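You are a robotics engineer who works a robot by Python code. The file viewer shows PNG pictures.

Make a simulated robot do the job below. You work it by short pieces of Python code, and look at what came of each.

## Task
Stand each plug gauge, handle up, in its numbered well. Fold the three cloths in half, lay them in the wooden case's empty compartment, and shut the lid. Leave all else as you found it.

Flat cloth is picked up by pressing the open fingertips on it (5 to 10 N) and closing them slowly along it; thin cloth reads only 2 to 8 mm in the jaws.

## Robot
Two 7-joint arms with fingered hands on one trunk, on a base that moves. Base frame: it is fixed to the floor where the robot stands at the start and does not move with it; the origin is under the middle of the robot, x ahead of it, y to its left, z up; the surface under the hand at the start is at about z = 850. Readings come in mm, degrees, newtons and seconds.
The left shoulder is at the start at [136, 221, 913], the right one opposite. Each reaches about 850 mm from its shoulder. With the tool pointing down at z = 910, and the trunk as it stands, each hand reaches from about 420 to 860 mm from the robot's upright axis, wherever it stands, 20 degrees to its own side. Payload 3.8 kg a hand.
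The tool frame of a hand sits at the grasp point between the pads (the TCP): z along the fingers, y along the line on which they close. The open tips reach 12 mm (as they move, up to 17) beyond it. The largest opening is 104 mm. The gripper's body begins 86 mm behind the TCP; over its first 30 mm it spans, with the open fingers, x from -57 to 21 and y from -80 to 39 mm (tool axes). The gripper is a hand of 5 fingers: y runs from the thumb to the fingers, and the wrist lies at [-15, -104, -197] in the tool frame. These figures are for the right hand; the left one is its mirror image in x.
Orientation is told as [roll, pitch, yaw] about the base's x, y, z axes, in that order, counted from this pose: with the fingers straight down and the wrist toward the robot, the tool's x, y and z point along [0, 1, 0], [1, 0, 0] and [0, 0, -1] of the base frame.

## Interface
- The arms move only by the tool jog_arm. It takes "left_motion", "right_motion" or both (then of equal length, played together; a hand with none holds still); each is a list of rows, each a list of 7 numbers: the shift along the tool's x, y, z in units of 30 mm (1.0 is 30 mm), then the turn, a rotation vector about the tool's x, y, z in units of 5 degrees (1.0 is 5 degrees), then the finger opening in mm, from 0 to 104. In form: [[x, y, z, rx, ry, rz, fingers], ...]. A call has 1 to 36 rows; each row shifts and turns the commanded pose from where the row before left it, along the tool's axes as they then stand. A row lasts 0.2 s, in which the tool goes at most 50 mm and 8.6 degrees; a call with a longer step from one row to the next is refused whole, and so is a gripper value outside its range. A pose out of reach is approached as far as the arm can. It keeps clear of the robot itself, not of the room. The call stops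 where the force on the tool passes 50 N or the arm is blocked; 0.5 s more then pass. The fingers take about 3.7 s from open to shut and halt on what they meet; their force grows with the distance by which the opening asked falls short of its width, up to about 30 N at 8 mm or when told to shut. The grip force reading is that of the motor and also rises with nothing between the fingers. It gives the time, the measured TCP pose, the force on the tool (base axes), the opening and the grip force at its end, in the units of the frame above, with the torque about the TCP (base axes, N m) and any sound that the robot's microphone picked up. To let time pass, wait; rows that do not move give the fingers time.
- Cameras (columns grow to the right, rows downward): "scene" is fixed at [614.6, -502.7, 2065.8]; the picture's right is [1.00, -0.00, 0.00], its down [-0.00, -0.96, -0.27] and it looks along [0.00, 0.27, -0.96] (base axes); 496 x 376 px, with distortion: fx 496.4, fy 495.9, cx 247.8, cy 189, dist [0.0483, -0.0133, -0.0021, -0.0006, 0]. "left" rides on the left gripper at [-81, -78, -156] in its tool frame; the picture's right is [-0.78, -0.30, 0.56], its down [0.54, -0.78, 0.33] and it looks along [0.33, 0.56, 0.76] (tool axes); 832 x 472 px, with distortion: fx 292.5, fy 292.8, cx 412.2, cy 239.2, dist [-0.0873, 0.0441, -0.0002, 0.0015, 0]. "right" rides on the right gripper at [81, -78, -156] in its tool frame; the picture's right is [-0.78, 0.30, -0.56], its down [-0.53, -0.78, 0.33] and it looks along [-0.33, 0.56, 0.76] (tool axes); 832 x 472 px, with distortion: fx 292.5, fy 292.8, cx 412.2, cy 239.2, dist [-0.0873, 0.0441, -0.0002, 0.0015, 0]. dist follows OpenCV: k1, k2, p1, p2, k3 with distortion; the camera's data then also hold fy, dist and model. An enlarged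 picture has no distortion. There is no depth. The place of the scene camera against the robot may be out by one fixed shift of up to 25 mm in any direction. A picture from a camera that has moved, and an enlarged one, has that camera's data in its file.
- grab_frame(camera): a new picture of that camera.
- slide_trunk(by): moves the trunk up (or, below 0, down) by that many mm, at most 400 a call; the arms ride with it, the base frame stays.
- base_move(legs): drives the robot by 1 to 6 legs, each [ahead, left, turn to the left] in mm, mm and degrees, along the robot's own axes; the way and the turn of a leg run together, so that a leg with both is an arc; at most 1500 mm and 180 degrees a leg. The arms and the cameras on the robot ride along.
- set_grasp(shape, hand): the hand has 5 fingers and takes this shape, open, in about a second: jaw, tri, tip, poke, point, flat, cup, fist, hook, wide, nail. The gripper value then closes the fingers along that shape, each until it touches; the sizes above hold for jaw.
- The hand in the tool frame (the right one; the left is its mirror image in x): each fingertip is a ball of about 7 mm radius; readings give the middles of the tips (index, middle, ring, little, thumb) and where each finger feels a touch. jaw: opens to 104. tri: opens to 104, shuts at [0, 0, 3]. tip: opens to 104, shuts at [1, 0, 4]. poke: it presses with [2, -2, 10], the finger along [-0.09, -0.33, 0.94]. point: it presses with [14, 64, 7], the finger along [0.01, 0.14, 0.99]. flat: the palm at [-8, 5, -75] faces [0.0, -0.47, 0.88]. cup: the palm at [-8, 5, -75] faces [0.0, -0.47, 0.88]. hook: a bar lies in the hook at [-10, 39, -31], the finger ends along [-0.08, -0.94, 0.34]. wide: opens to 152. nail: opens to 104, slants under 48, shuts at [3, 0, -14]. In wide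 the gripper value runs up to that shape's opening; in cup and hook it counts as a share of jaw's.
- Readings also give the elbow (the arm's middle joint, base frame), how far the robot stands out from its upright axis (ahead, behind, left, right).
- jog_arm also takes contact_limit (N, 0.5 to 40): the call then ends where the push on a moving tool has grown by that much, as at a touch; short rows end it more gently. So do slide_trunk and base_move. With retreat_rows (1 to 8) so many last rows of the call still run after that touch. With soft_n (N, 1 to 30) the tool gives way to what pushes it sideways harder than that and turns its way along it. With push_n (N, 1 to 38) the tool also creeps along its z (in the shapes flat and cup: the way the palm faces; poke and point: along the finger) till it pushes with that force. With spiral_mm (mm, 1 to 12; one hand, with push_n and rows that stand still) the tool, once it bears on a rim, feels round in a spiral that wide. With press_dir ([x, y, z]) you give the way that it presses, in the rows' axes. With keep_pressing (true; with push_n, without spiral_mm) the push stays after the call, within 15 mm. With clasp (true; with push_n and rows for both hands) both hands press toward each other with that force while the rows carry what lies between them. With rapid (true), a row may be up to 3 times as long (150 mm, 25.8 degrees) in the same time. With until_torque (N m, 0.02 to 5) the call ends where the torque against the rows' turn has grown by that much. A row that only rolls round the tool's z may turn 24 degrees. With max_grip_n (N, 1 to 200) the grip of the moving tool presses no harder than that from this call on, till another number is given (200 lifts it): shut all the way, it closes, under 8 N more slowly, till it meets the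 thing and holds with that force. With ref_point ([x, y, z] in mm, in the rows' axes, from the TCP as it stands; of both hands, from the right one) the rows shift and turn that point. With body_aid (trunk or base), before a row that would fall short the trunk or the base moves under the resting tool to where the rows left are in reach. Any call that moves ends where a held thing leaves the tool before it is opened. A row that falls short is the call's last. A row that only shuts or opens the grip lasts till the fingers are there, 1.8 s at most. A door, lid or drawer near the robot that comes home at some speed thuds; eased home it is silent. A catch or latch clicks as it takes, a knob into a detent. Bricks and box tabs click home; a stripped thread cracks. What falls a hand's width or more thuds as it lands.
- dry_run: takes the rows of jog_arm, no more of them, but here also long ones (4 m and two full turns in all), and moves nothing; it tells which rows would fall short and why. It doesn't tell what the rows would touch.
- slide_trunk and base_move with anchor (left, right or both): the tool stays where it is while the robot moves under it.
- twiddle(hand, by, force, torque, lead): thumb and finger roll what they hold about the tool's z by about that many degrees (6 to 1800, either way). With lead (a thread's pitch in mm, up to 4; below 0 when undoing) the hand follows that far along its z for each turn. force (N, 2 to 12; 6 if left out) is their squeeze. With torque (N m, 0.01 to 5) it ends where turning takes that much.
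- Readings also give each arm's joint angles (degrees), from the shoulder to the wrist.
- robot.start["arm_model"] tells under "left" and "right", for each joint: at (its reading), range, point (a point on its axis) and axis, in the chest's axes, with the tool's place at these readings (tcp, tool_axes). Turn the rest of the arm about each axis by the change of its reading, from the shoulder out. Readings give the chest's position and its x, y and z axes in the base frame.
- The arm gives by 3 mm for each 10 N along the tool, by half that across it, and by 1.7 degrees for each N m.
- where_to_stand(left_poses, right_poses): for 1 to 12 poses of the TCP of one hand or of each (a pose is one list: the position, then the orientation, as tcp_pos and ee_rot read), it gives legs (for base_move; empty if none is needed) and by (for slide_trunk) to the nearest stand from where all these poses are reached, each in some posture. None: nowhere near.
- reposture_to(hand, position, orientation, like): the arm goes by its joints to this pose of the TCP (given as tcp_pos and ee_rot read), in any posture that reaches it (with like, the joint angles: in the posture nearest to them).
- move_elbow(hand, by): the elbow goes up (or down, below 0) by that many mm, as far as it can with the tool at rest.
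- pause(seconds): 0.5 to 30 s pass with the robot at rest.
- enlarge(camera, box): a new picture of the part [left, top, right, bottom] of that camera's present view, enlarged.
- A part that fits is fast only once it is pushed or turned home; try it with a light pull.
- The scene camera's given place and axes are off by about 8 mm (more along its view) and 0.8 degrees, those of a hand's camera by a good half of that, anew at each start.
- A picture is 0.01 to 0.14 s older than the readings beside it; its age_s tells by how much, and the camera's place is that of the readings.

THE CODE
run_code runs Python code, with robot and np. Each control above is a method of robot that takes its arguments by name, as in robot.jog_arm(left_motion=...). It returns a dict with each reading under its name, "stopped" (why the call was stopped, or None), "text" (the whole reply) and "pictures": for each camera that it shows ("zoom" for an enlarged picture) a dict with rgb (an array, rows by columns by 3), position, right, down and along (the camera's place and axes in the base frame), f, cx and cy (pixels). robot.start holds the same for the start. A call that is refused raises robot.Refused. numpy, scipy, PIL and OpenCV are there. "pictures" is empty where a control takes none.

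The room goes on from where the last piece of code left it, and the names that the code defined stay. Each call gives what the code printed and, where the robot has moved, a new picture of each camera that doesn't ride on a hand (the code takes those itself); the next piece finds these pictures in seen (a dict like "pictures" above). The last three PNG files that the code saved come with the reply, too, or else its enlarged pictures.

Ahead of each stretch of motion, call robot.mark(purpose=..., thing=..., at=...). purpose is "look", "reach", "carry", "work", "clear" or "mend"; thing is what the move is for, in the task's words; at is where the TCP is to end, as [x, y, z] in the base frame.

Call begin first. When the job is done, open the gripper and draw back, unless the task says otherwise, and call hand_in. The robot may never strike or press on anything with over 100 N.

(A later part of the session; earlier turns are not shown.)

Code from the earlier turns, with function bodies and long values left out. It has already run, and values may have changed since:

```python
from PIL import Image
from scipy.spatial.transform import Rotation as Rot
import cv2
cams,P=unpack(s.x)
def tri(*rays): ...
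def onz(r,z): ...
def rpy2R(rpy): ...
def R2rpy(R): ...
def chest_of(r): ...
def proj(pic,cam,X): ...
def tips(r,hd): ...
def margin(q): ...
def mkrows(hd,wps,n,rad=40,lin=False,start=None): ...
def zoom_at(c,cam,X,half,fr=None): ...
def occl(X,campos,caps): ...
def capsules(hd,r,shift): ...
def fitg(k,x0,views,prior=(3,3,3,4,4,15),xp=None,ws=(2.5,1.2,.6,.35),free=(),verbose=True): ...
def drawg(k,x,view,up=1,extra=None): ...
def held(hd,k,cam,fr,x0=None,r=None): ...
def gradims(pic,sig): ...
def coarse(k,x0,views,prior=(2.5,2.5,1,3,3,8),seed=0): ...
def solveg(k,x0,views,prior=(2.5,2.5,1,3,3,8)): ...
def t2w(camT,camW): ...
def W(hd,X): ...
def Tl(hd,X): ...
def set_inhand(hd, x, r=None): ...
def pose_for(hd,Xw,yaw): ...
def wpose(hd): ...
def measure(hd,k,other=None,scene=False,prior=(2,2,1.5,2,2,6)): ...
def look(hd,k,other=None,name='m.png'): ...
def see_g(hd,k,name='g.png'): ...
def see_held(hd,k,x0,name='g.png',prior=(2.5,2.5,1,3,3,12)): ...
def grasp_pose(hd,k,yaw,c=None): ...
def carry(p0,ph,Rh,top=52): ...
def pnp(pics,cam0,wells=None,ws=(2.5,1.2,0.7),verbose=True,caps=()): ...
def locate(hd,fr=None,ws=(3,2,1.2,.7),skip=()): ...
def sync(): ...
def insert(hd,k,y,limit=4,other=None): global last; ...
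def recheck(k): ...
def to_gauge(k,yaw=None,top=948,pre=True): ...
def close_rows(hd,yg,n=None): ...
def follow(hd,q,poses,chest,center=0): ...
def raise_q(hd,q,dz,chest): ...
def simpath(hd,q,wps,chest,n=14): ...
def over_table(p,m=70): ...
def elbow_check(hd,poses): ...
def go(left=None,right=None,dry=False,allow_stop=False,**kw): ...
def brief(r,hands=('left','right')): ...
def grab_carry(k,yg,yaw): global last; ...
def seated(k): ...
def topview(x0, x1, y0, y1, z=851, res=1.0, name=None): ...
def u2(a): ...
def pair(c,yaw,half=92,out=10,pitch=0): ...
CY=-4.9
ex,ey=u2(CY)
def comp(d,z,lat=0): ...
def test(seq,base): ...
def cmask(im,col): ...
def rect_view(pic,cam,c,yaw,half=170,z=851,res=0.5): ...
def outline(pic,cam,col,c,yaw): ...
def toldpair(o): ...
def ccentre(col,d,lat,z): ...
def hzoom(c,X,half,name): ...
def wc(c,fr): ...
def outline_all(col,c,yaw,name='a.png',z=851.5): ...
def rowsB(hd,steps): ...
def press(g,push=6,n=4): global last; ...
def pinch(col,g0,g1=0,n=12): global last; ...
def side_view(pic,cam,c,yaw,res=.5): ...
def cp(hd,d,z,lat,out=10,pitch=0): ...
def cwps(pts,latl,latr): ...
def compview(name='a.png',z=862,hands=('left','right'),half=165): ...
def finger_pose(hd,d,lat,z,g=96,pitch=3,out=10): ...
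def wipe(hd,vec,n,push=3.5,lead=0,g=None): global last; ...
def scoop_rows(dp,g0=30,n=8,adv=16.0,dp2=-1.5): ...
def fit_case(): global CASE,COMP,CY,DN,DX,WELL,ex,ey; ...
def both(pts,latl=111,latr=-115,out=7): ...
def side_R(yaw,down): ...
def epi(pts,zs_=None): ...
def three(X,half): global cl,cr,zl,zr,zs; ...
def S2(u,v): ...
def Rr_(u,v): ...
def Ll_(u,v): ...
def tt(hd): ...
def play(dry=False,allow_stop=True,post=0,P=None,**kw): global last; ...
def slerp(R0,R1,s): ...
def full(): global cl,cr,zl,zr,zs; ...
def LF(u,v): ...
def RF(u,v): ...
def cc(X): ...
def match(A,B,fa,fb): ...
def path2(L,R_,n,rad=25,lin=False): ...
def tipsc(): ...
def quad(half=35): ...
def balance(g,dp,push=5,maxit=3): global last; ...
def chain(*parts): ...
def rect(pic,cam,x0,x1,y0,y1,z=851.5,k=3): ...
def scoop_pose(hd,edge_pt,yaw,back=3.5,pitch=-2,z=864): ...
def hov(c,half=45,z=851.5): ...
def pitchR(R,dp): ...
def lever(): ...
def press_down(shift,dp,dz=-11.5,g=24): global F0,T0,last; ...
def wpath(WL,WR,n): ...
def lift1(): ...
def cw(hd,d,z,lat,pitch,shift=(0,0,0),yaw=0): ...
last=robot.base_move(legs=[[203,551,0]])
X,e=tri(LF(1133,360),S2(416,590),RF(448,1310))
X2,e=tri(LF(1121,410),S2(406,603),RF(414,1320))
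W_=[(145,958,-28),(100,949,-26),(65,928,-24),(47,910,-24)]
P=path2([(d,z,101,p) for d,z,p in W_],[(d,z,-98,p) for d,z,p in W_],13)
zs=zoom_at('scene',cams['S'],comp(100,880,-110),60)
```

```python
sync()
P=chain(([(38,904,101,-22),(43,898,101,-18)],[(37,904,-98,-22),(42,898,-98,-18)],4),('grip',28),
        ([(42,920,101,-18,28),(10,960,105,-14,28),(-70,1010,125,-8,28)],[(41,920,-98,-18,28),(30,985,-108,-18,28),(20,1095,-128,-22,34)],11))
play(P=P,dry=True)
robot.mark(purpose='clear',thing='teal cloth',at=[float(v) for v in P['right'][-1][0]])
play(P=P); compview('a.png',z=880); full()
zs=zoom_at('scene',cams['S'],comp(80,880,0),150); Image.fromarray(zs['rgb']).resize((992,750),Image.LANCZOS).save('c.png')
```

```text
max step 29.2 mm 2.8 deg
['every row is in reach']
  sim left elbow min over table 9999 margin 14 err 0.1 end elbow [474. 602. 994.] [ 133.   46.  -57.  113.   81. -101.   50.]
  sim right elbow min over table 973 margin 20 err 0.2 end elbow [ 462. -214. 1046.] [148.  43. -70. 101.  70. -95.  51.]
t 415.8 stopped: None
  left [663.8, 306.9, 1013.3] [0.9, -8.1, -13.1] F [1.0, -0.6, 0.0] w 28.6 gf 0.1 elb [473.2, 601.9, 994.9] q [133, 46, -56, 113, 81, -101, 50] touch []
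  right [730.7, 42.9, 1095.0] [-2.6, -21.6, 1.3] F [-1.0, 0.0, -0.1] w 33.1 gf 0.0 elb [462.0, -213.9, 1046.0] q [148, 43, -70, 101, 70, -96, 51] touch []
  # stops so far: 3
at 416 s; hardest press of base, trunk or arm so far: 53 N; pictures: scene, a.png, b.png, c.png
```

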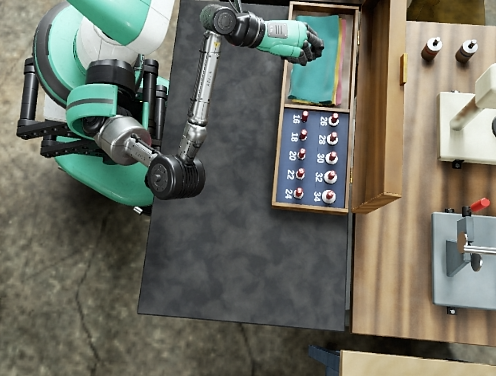

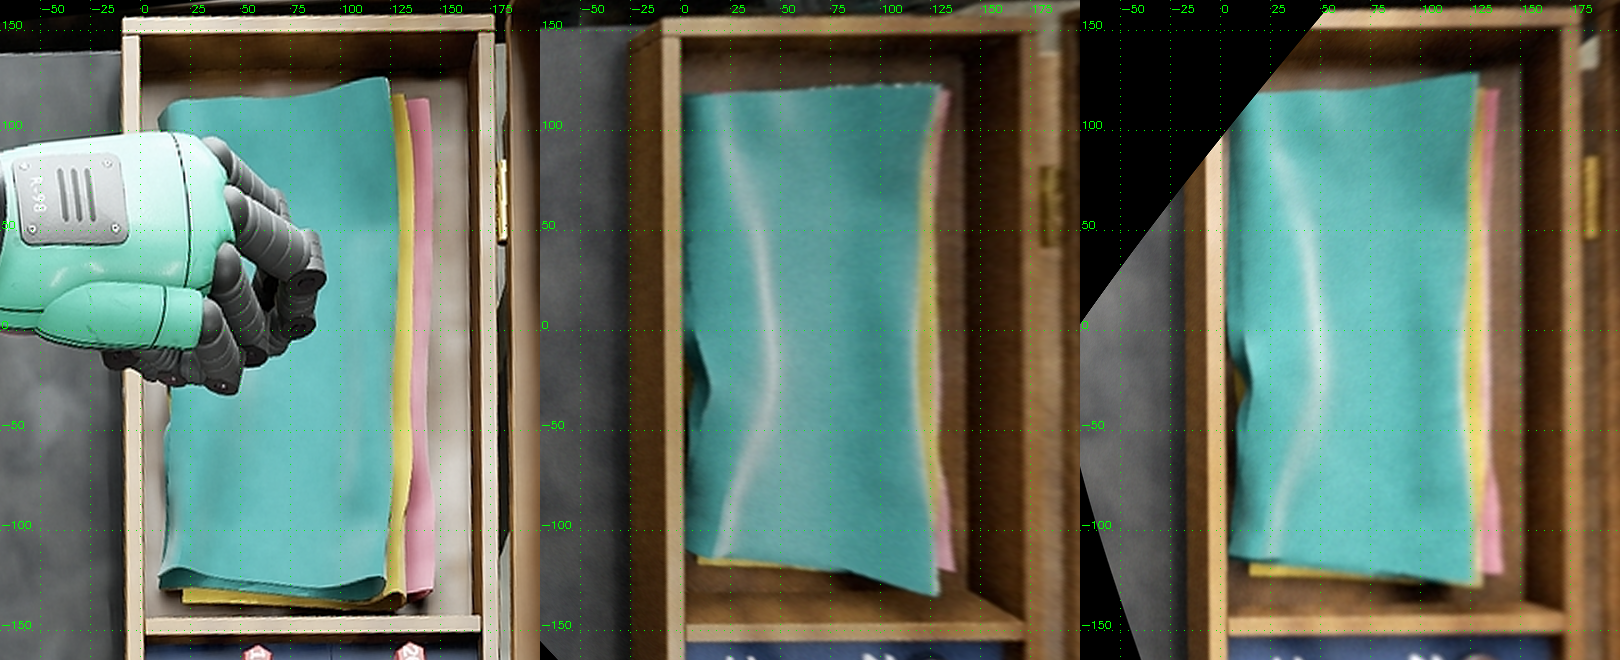

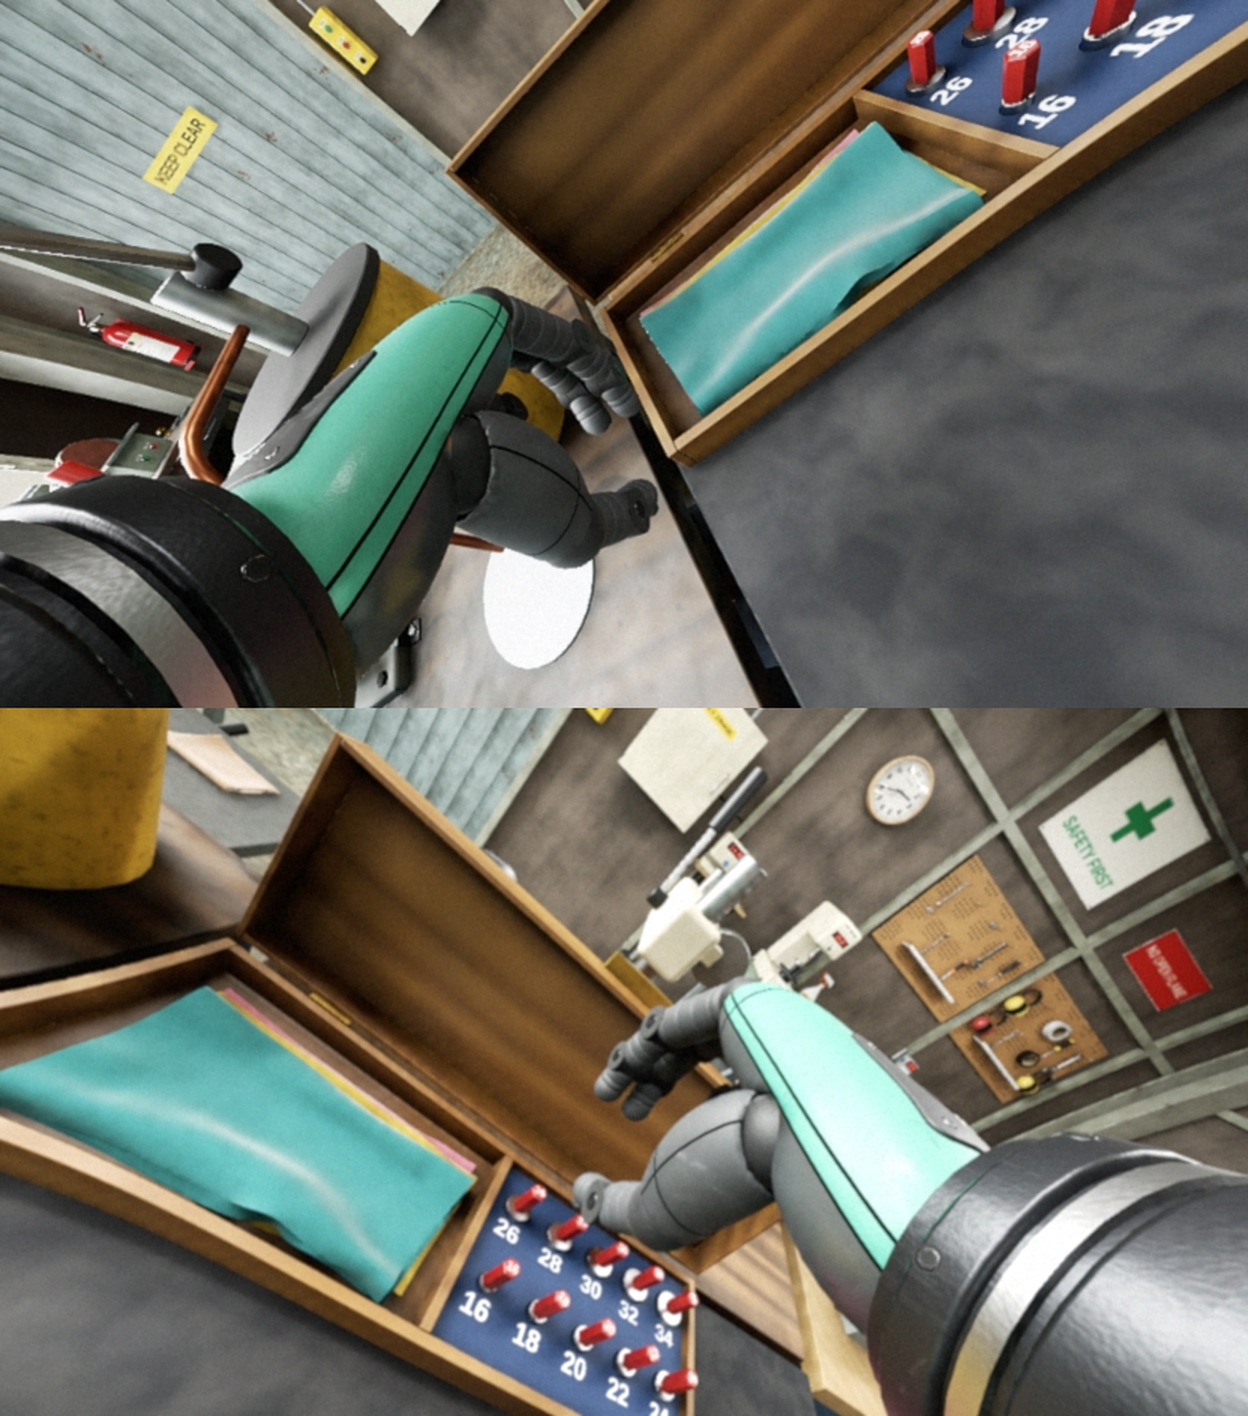

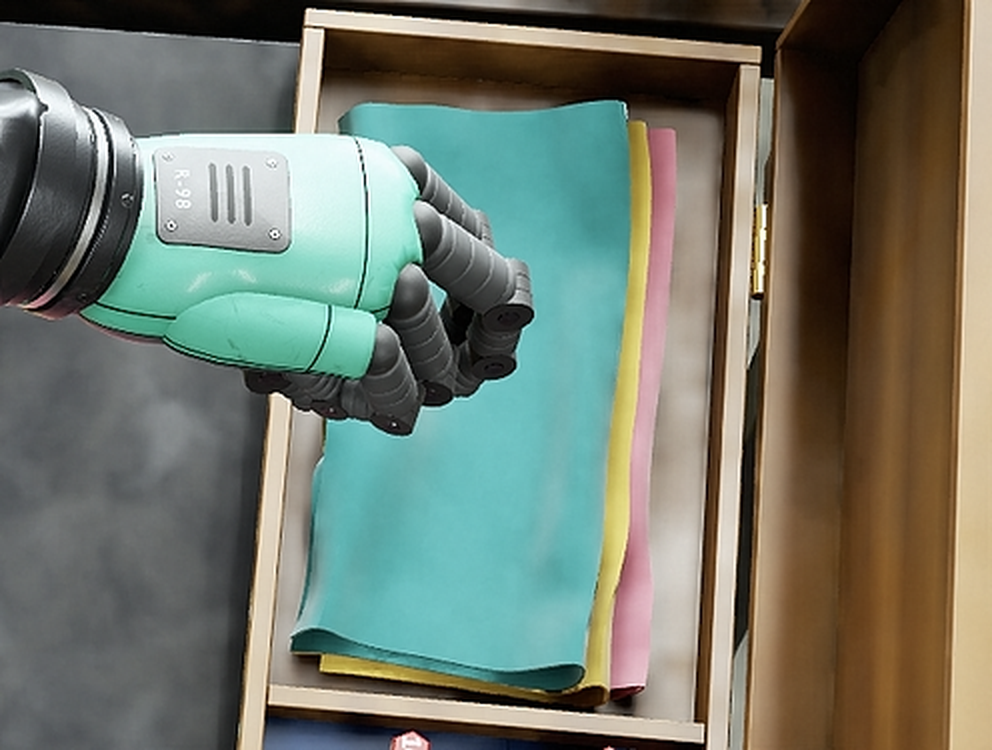

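```python
z1,c1=hzoom('left',comp(25,882,0),90,None); z2,c2=hzoom('right',comp(25,882,-20),90,None)
Image.fromarray(np.vstack([z1['rgb'],z2['rgb']])).save('c.png')
three([935,30,1080],55)
```

```text
at 416 s; hardest press of base, trunk or arm so far: 53 N; pictures: c.png, a.png, b.png
```

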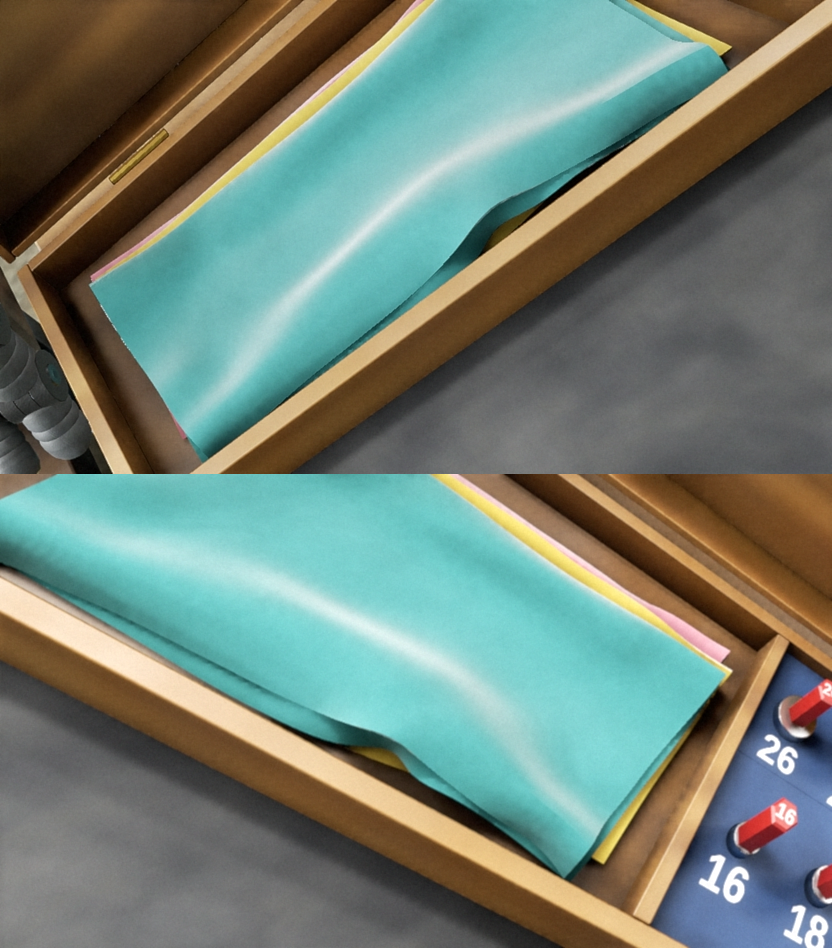

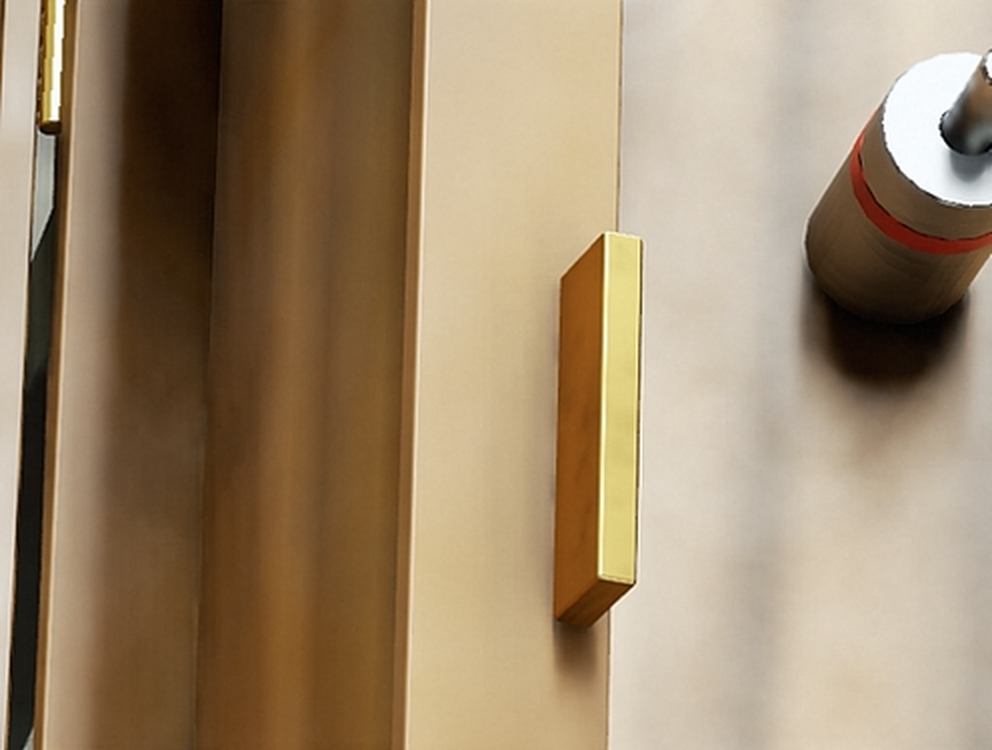

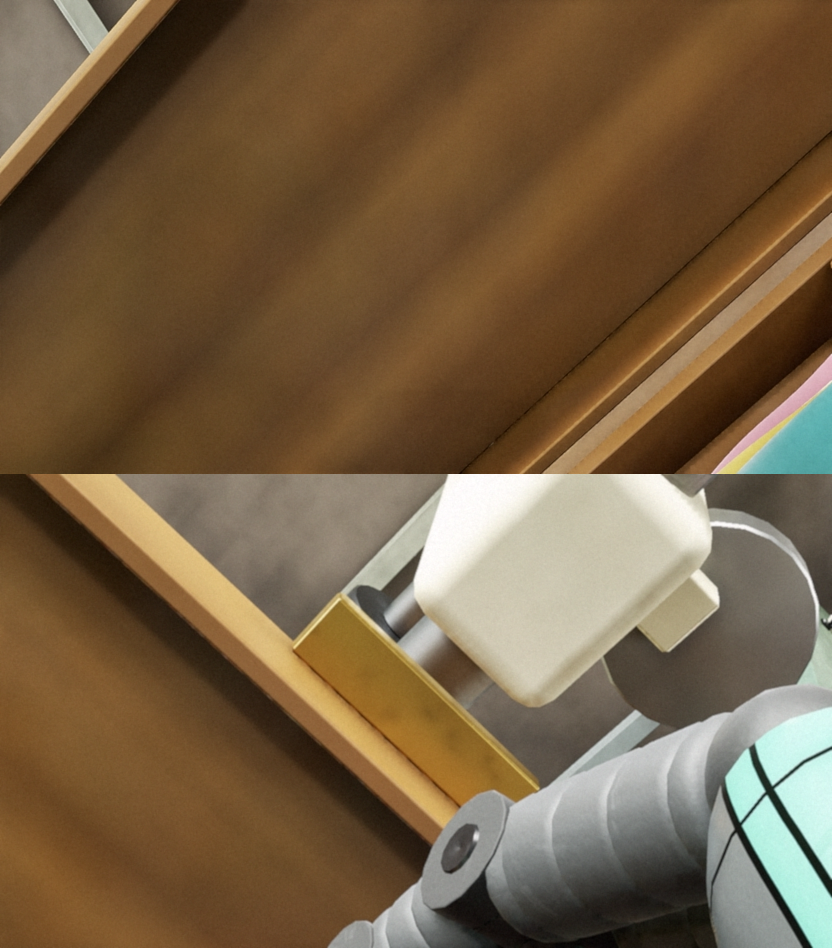

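```python
b,e=tri(S2(561,278),Rr_(293,176)); print('tab base L',cc(b),e)
t,e=tri(S2(604,233),Rr_(340,121)); print('tab tip L',cc(t),e)
for nm,uv,z in (('tip far L',(641,237),t[2]-1),('base R',(555,622),b[2]),('tip R',(598,580),t[2]),('tip far R',(635,583),t[2]-1),('rim outer edge',(418,278),b[2]+6),('rim inner',(406,278),b[2]-2),('top-face edge',(620,200),b[2]-2.5)):
    print(nm,cc(onz(S2(*uv),z)))
print('hinge',cc(onz(S2(51,128),885)))
zs2=zoom_at('scene',cams['S'],np.array([880,-250,960.]),120); Image.fromarray(zs2['rgb']).resize((992,750),Image.LANCZOS).save('a.png')
z3,c3=hzoom('left',comp(181,885,60),40,None); Image.fromarray(z3['rgb']).save('b.png')
zs3=zoom_at('scene',cams['S'],comp(181,885,60),40); Image.fromarray(zs3['rgb']).resize((992,750),Image.LANCZOS).save('c.png')
```

```text
tab base L [ 242.6  -93.1 1064.9] [0.1, 0.1]
tab tip L [ 245.6  -92.9 1081.8] [0.6, 0.6]
tip far L [ 252.4  -93.1 1080.8]
base R [ 243.4 -162.6 1064.9]
tip R [ 246.1 -162.7 1081.8]
tip far R [ 253.  -162.  1080.8]
rim outer edge [ 215.1  -99.6 1070.9]
rim inner [ 214.9  -95.  1062.9]
top-face edge [ 253.7  -74.5 1062.4]
hinge [180.6  40.4 885. ]
at 416 s; hardest press of base, trunk or arm so far: 53 N; pictures: a.png, b.png, c.png
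```

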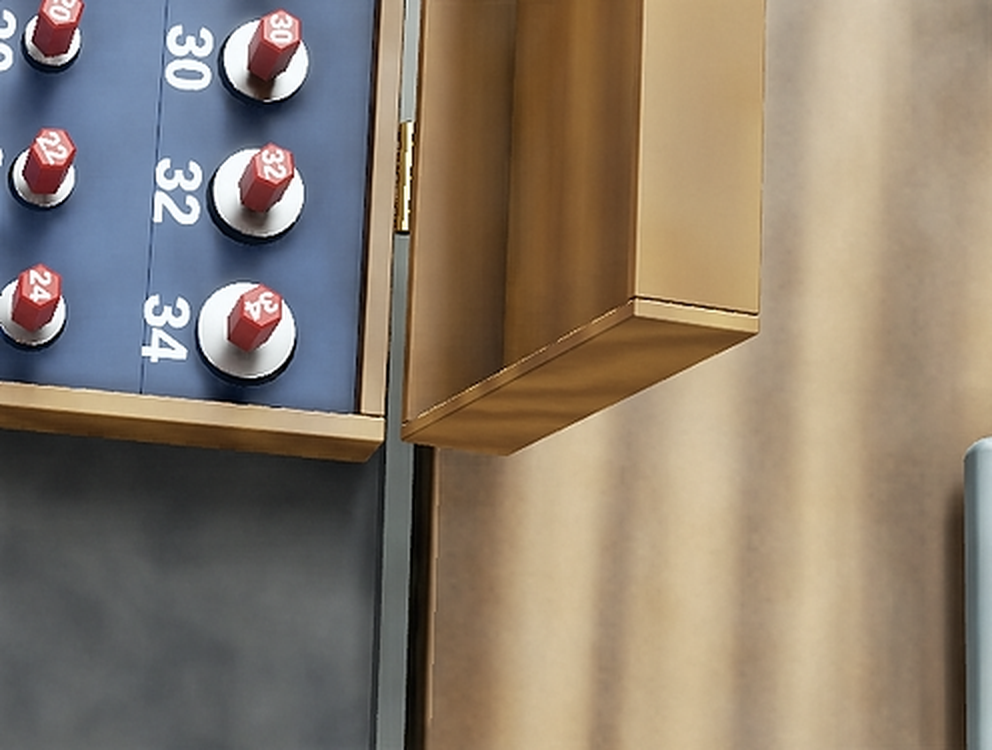

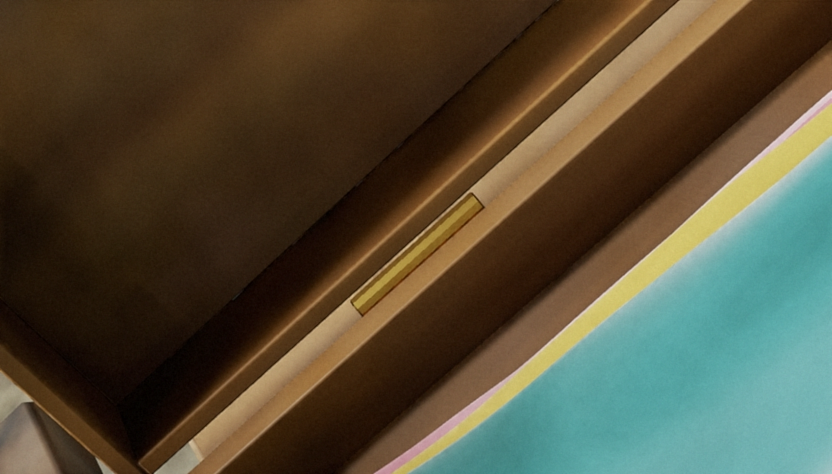

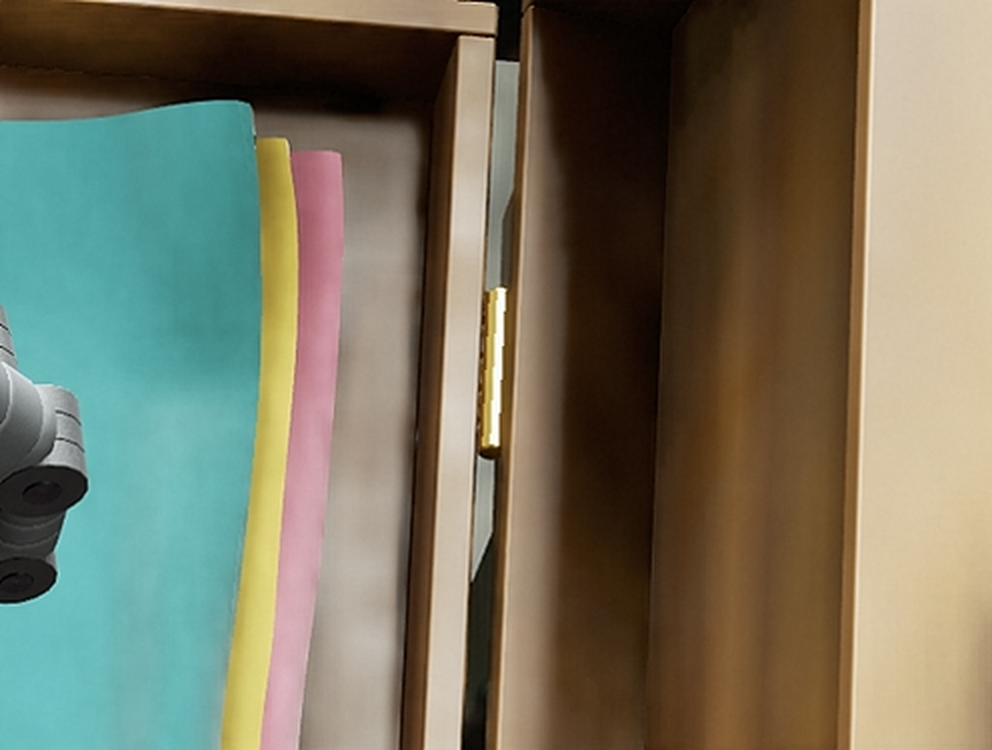

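```python
HINGE=np.array([180.6,883.]); TLAT=-128
def lidpt(th,a,b):
    t=np.radians(th); u=np.array([-np.cos(t),np.sin(t)]); n=np.array([np.sin(t),np.cos(t)]); return HINGE+a*u+b*n
print(lidpt(100,207.2,29.6),lidpt(0,207.2,29.6))
def lidpose(th,pitch,a=199.,b=33.):
    R=Rot.from_rotvec(ey*np.radians(pitch)).as_matrix()@rpy2R([0,0,CY]); d,z=lidpt(th,a,b)
    return comp(d,z,TLAT)-R[:,2]*3.5,R      # tip centres on the tab's middle
sync()
for pitch in (5,-5,-15,-25):
    p,R=lidpose(100,pitch); rows=mkrows('right',[(Tl('right',p)+[-20,0,45],R),(Tl('right',p),R)],10)[0]
    t=robot.dry_run(right_motion=rows)['text']; print(pitch,p.round(),[l for l in t.split('\n') if 'fingertips' not in l])
for p0_ in (5,-5,-15):
    poses=[]
    for th in (100,75,50,25,0):
        p,R=lidpose(th,p0_+(-58-p0_)*(100-th)/100); poses.append([float(v) for v in np.r_[Tl('right',p),R2rpy(R)]])
    r_=robot.where_to_stand(right_poses=poses); print(p0_,r_['text'])
```

```text
[ 245.7 1081.9] [-26.6 912.6]
5 [ 955.   23. 1077.] ['right hand would fall short: row 6, 7, 8 (row 6: the arm is stretched; short by 29.0 mm and 4.0 degrees; no clear posture reaches the last pose from here; it does with the base 200.0 mm ahead and 0.0 to the left; with body_aid the robot looks for a place from which the rows are in reach)']
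-5 [ 954.   23. 1077.] ['right hand would fall short: row 6, 7, 8 (row 6: the arm is stretched; short by 5.0 mm and 0.0 degrees; no clear posture reaches the last pose from here; it does with the base 100.0 mm ahead and 0.0 to the left and the trunk moved by 150.0; it does with the tool turned by [19.0, -23.0, 2.0] degrees about the base axes; with body_aid the robot looks for a place from which the rows are in reach)']
-15 [ 954.   23. 1077.] ['right hand would fall short: row 8 (row 8: the arm is stretched; short by 20.0 mm and 0.0 degrees; the last pose is in reach with the trunk moved by 50.0 mm; with body_aid the robot looks for a place from which the rows are in reach)']
-25 [ 953.   23. 1076.] ['every row is in reach']
5 legs: [[75.0, -75.0, 0.0], [0.0, 0.0, 15.0]]
by: 200.0
-5 legs: [[75.0, -75.0, 0.0], [0.0, 0.0, 15.0]]
by: 200.0
-15 legs: [[75.0, -75.0, 0.0], [0.0, 0.0, 15.0]]
by: 200.0
at 416 s; hardest press of base, trunk or arm so far: 53 N; pictures: scene
```

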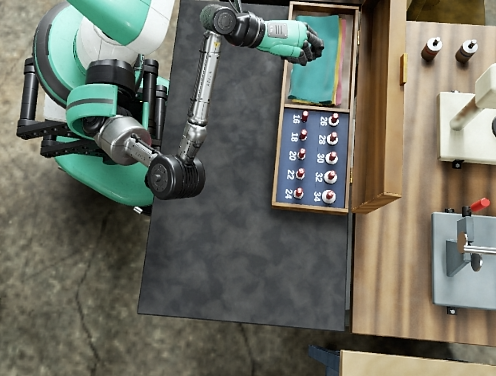

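```python
def hand2d(w):
    al=np.radians(np.interp(w,[0,24,62,100],[52,45,30,15])); be=np.radians(np.interp(w,[0,24,62,100],[40,33,20,8]))
    F=np.array([w/2+7.3,3.7]); T_=np.array([-w/2-7.5,3.]); s=np.linspace(0,1,6)[:,None]
    fd=np.array([np.sin(al),-np.cos(al)]); td=np.array([-np.sin(be),-np.cos(be)])
    f=[(F+fd*18*k,7.5+k) for k in s[:,0]]+[(F+fd*18+np.array([np.sin(al-.3),-np.cos(al-.3)])*26*k,9) for k in s[:,0]]+[(F+[3.5,8.0],1.)]
    t=[(T_+td*20*k,7.5+1.5*k) for k in s[:,0]]+[(T_+td*20+np.array([-np.sin(be-.15),-np.cos(be-.15)])*30*k,10) for k in s[:,0]]+[(T_+[-4,8.3],1.)]
    return F,T_,f,t
def to_lid(v,m):   # tool (y,z) -> lid (a,b)
    m=np.radians(m); return np.array([v[0]*np.sin(m)-v[1]*np.cos(m), v[0]*np.cos(m)+v[1]*np.sin(m)])
def dbox(p,a0,a1,b0,b1):
    dx=max(a0-p[0],p[0]-a1); dy=max(b0-p[1],p[1]-b1); return np.hypot(max(dx,0),max(dy,0))+min(max(dx,dy),0)
def clear(parts,o,m):
    tab=min(dbox(o+to_lid(c,m),190,207.2,29.6,36.6)-r for c,r in parts); body=min(min(dbox(o+to_lid(c,m),182,190,0,41),dbox(o+to_lid(c,m),0,190,33,41))-r for c,r in parts); return tab,body
def cage(th,pitch,w=None,lead='thumb',a_=None):
    m=th-90-pitch
    if lead=='fingers':
        F,T_,f,t=hand2d(w); o=np.array([a_,60.])-to_lid(F,m)
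        while min(clear(f,o,m))>0: o[1]-=.25
    else:
        for w in np.arange(10,90,1.):
            F,T_,f,t=hand2d(w); o=np.array([196.,5.])-to_lid(T_,m)
            while clear(t,o+[0,10],m)[1]<1.8: o[0]+=.25
            while clear(t,o,m)[0]>0.3: o[1]+=.25
            if min(clear(f,o,m))>3.5: break
    return o,w,m,clear(f,o,m),clear(t,o,m),o+to_lid(F,m),o+to_lid(T_,m)
def lid_tcp(th,pitch,o,yaw=0,lat=TLAT):
    R=Rot.from_rotvec([0,0,np.radians(yaw)]).as_matrix()@Rot.from_rotvec(ey*np.radians(pitch)).as_matrix()@rpy2R([0,0,CY]); d,z=lidpt(th,*o); return Tl('right',comp(d,z,lat)),R
np.set_printoptions(precision=1,suppress=True)
for a in [(100,-24,62,'fingers',199),(91,-17,62,'fingers',200),(83,-7,58,'fingers',201),(81,-8,36,'fingers',201),(79,-10,12,'fingers',201)]+[(th,np.interp(th,[0,30,55,76],[-40,-36,-27,-13])) for th in(76,65,55,45,30,15,0)]:
    o,w,m,cf,ct,Fp,Tp=cage(*a); print(a[:2],'w',w,'m %.0f'%m,'o',o,'fing',np.array(cf),'thumb',np.array(ct),'F',Fp,'T',Tp)
```

```text
(100, -24) w 62 m 34 o [180.7  11.2] fing [-0.   2.3] thumb [51.5 24.2] F [199.  45.] T [156.6 -19.1]
(91, -17) w 62 m 18 o [191.7   6.4] fing [-0.1  2.9] thumb [52.8 22.2] F [200.  44.] T [176.9 -29.3]
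(83, -7) w 58 m 0 o [204.7   7.7] fing [-0.1  3.9] thumb [50.9 23.6] F [201.  44.] T [201.7 -28.8]
(81, -8) w 36 m -1 o [205.1  18.8] fing [-0.1  3.9] thumb [28.9  6.8] F [201.  44.] T [202.6  -6.8]
(79, -10) w 12 m -1 o [204.9  30.8] fing [-0.1  3.9] thumb [4.9 2.9] F [201.  44.] T [202.2  17.2]
(76, np.float64(-13.0)) w 11.0 m -1 o [204.   35.1] fing [3.7 4.7] thumb [0.1 2. ] F [200.1  47.8] T [201.2  22. ]
(65, np.float64(-20.333333333333336)) w 13.0 m -5 o [202.6  36.2] fing [5.6 4.1] thumb [0.1 1.8] F [197.8  49.7] T [200.8  22. ]
(55, np.float64(-27.0)) w 14.0 m -8 o [201.5  36.8] fing [6.3 3.6] thumb [0.1 1.8] F [195.8  50.4] T [200.5  22. ]
(45, np.float64(-30.6)) w 17.0 m -14 o [198.9  38.2] fing [8.5 4.2] thumb [0.1 2. ] F [191.4  52.6] T [200.  22.]
(30, np.float64(-36.0)) w 19.0 m -24 o [195.3  38.8] fing [9.2 4.1] thumb [0.1 2. ] F [185.1  52.6] T [199.5  22. ]
(15, np.float64(-38.0)) w 25.0 m -37 o [189.9  38.5] fing [14.1  3.6] thumb [0.1 2. ] F [175.   52.1] T [199.5  20.8]
(0, np.float64(-40.0)) w 41.0 m -50 o [180.   37.3] fing [29.7  3.8] thumb [0.2 2. ] F [156.3  52.3] T [199.5  17. ]
at 416 s; hardest press of base, trunk or arm so far: 53 N; pictures: none, as the robot has not moved
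```

```python
sync()
def key(a,yaw=0,lat=TLAT,do=(0,0)):
    o,w,*_=cage(*a); p,R=lid_tcp(a[0],a[1],o+np.array(do,float),yaw,lat); return (p,R,float(w))
def arc(endp=-38,endyaw=-8,lat=-120,p0=-26):
    K=[key((100,p0,62,'fingers',199),0,lat,(24,-12)),key((100,p0,62,'fingers',199),0,lat,(18,5)),key((100,p0,62,'fingers',199),0,lat,(0,4))]
    K+=[key(a,0,lat) for a in[(100,p0,62,'fingers',199),(91,-18,62,'fingers',200),(83,-8,58,'fingers',201),(81,-9,36,'fingers',201),(79,-11,12,'fingers',201)]]
    K+=[key((th,np.interp(th,[0,30,55,76],[endp,endp+4,-27,-13])),np.interp(th,[0,30],[endyaw,0]),lat) for th in(76,65,55,45,30,20,10,0)]
    return K
for kw in (dict(),dict(endp=-34,endyaw=-5,p0=-28)):
    K=arc(**kw); print(kw); play(P={'right':K},dry=True)
    o=follow('right',np.array(last['right_joint angles']),[(p,R) for p,R,g in K],chest_of(last)); print([(round(t[1]),round(margin(t[0])),int(t[0][3]),int(t[2][2])) for t in o])
```

```text
{}
max step 196.0 mm 10.0 deg
['every row is in reach']
  sim right elbow min over table 982 margin 8 err 0.1 end elbow [ 471. -237.  982.] [ 134.   50.  -87.  136.   35. -102.   90.]
[(0, 28, 60, 1040), (0, 29, 56, 1036), (0, 31, 62, 1027), (0, 31, 63, 1027), (0, 27, 59, 1046), (0, 23, 47, 1067), (0, 23, 47, 1067), (0, 24, 48, 1065), (0, 24, 55, 1060), (0, 26, 79, 1045), (0, 27, 96, 1032), (0, 26, 107, 1022), (0, 22, 122, 1006), (0, 15, 128, 999), (0, 10, 133, 991), (0, 8, 136, 982)]
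{'endp': -34, 'endyaw': -5, 'p0': -28}
max step 197.1 mm 10.0 deg
['every row is in reach']
  sim right elbow min over table 980 margin 10 err 0.2 end elbow [ 464. -245.  980.] [134.  52. -85. 134.  40. -97.  86.]
[(0, 29, 63, 1036), (0, 30, 60, 1032), (0, 32, 65, 1023), (0, 32, 66, 1023), (0, 27, 59, 1046), (0, 23, 47, 1067), (0, 23, 47, 1067), (0, 24, 48, 1065), (0, 24, 55, 1060), (0, 26, 79, 1045), (0, 27, 96, 1032), (0, 25, 105, 1023), (0, 24, 118, 1009), (0, 18, 125, 1000), (0, 13, 131, 991), (0, 10, 134, 979)]
at 416 s; hardest press of base, trunk or arm so far: 53 N; pictures: scene
```

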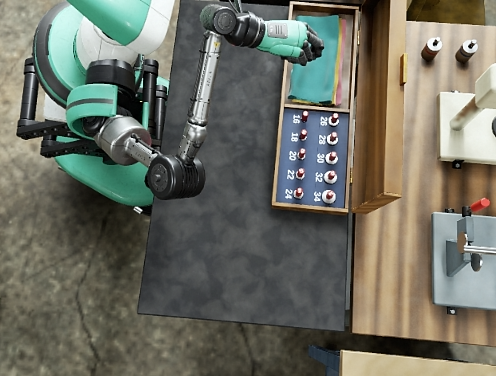

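```python
K=arc()
robot.mark(purpose='reach',thing='lid',at=[float(v) for v in K[2][0]])
go(right=[K[0],K[1]],n=9,rad=10,allow_stop=True)
def lidco(X,th):
    c=cc(X); v=np.array([c[0],c[2]])-HINGE; t=np.radians(th); return np.array([v@[-np.cos(t),np.sin(t)],v@[np.sin(t),np.cos(t)],c[1]])
print([lidco(W('right',t),100) for t in tips(last,'right')[[0,1,4]]])
zs=zoom_at('scene',cams['S'],np.array([945,30,1080.]),60); zr,cr=hzoom('right',[945,30,1080],50,None)
def marks(pic,cam,pts,k=1):
    im=cv2.resize(pic['rgb'],None,fx=k,fy=k,interpolation=cv2.INTER_CUBIC)
    for X,col in pts:
        u,v=(proj(pic,cam,X)[0][0]+.5)*k; cv2.circle(im,(int(u),int(v)),3,col,-1)
    return im
def lidmarks(th):
    pts=[(comp(*lidpt(th,a,b),l),(255,0,0)) for a,b in((190,29.6),(207.2,29.6),(207.2,36.6)) for l in(-93,-163)]
    return pts+[(W('right',t),(0,0,255)) for t in tips(last,'right')[[0,1,4]]]
Image.fromarray(marks(zs,cams['S'],lidmarks(100),2)).save('a.png'); Image.fromarray(marks(zr,cr,lidmarks(100))).save('b.png')
```

```text
t 417.9 stopped: None
  right [941.1, 26.7, 1076.0] [-0.2, -26.1, -5.8] F [-1.2, 0.0, 0.1] w 60.1 gf 0.2 elb [522.0, -121.0, 1037.0] q [141, 23, -77, 57, 56, -72, 39] touch []
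  # stops so far: 3
   right told-target [-0.3  0.3  1.7]
[array([ 219.4,   50.7, -108.6]), array([ 219.2,   50.1, -126.1]), array([ 174.4,  -12.8, -119.9])]
at 418 s; hardest press of base, trunk or arm so far: 53 N; pictures: scene, a.png, b.png
```

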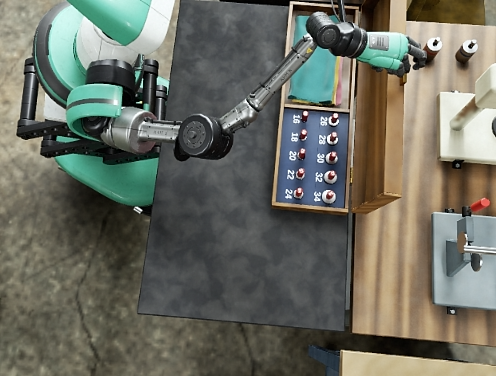

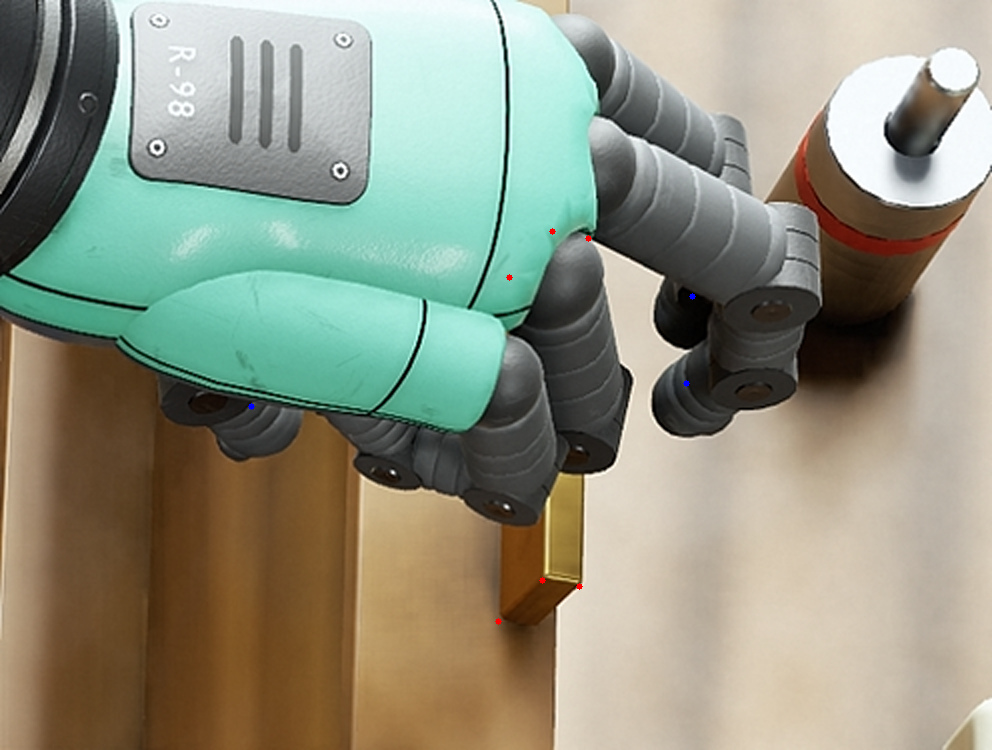

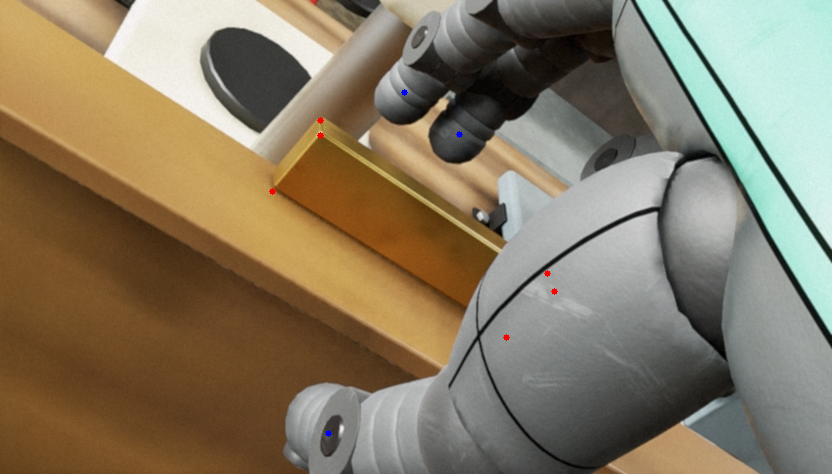

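```python
Fz0=np.array(last['right_contact_force'])
rows=[K[2]]+[key((th,np.interp(th,[83,91,100],[-8,-18,-26]),np.interp(th,[83,91],[58,62]),'fingers',np.interp(th,[83,100],[200.5,198.5])),0,-120) for th in(99.5,98,95.5,92.5,89.5,86.5,84,83)]
rows=[((K[1][0]+K[2][0])/2,K[1][1],62.)]+rows
robot.mark(purpose='work',thing='lid',at=[float(v) for v in rows[-1][0]])
play(P={'right':rows},contact_limit=9); print(np.array(last['right_contact_force'])-Fz0,last['right_touch'])
print([lidco(W('right',t),83) for t in tips(last,'right')[[0,1,4]]])
def lidlook(th):
    X=comp(*lidpt(th,200,33),TLAT); zs=zoom_at('scene',cams['S'],X,70); zr,cr=hzoom('right',X,45,None)
    Image.fromarray(marks(zs,cams['S'],lidmarks(th),2)).save('a.png'); Image.fromarray(marks(zr,cr,lidmarks(th))).save('b.png')
lidlook(83)
```

```text
t 422.0 stopped: None
  right [873.7, 34.3, 1087.4] [0.1, -8.4, -6.2] F [1.3, -0.9, 0.9] w 58.0 gf 0.1 elb [514.0, -95.9, 1067.1] q [146, 18, -74, 48, 68, -90, 33] touch [1, 1, 0, 0, 0]
  # stops so far: 3
[ 2.5 -0.9  0.8] [[8.0, 29.3, 4.7], [-7.7, 29.4, 4.5], None, None, None]
[array([ 202.7,   44.8, -111.1]), array([ 203.5,   44.7, -127.3]), array([ 202.3,  -27.9, -119.4])]
at 422 s; hardest press of base, trunk or arm so far: 53 N; pictures: scene, a.png, b.png
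```

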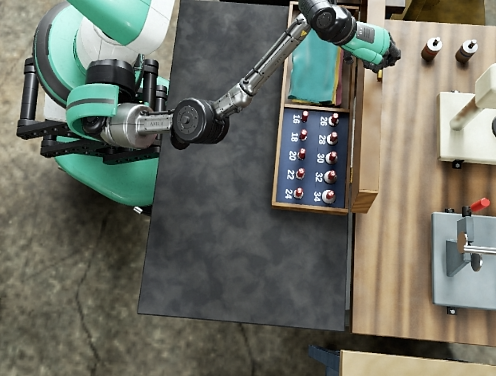

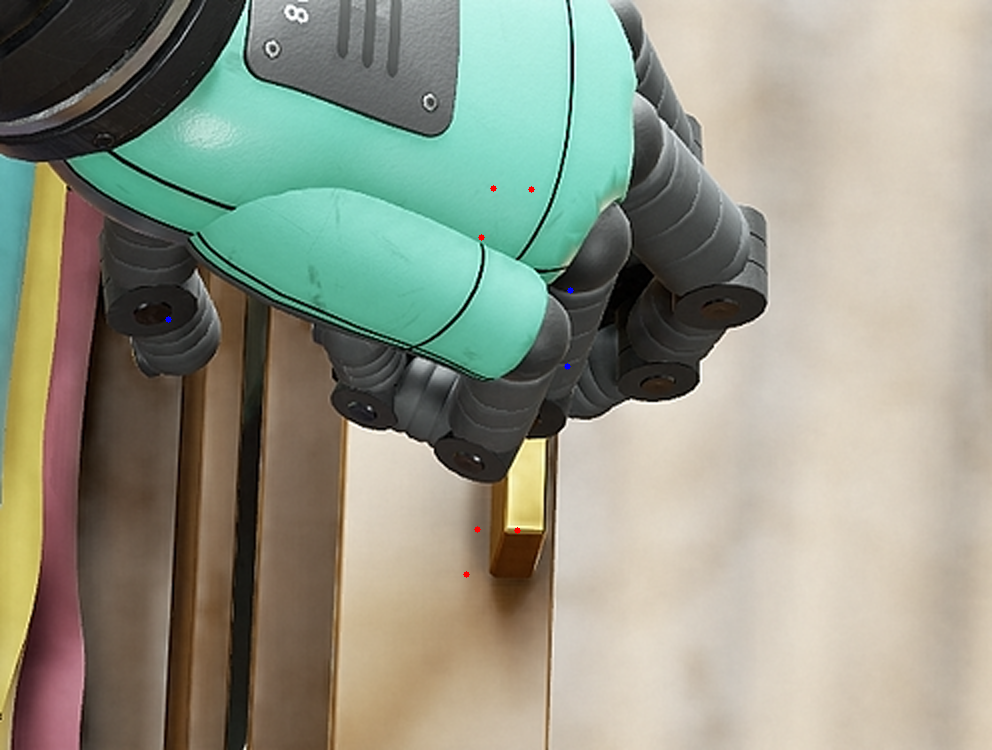

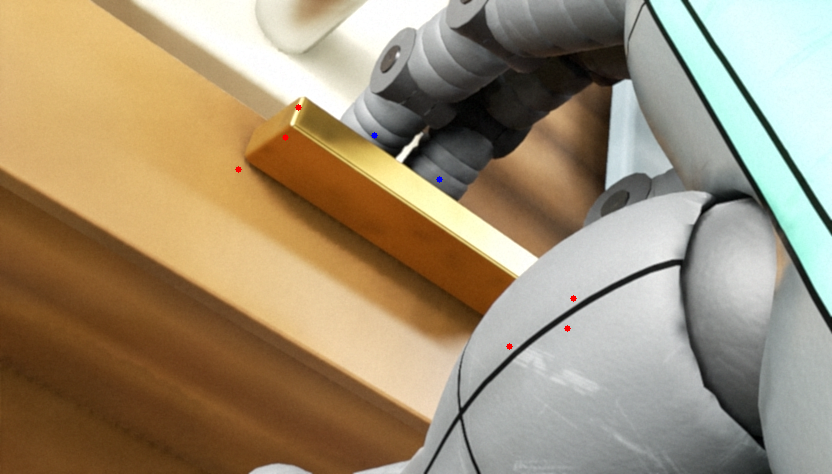

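```python
rows=[key((th,p_,float(w),'fingers',200),0,-120) for th,p_,w in zip(np.linspace(82.6,78,10),np.linspace(-8.3,-12,10),np.r_[np.linspace(53,12,9),12])]
robot.mark(purpose='work',thing='lid',at=[float(v) for v in rows[-1][0]])
play(P={'right':rows},contact_limit=9,max_grip_n=8); print(np.array(last['right_contact_force'])-Fz0,last['right_touch'])
print([lidco(W('right',t),79) for t in tips(last,'right')[[0,1,4]]]); lidlook(79)
```

```text
t 424.5 stopped: None
  right [879.3, 33.4, 1090.0] [0.0, -12.2, -6.1] F [0.9, -0.2, 1.0] w 28.9 gf 8.2 elb [512.9, -108.1, 1062.9] q [146, 20, -74, 52, 66, -88, 35] touch [1, 1, 0, 0, 0]
  # stops so far: 3
[ 2.1 -0.2  0.9] [[8.6, 12.9, 3.8], [-9.7, 13.0, 1.9], None, None, None]
[array([ 203.9,   48.4, -111. ]), array([ 203.3,   48.2, -127.8]), array([ 204.8,   15.1, -118.4])]
at 425 s; hardest press of base, trunk or arm so far: 53 N; pictures: scene, a.png, b.png
```

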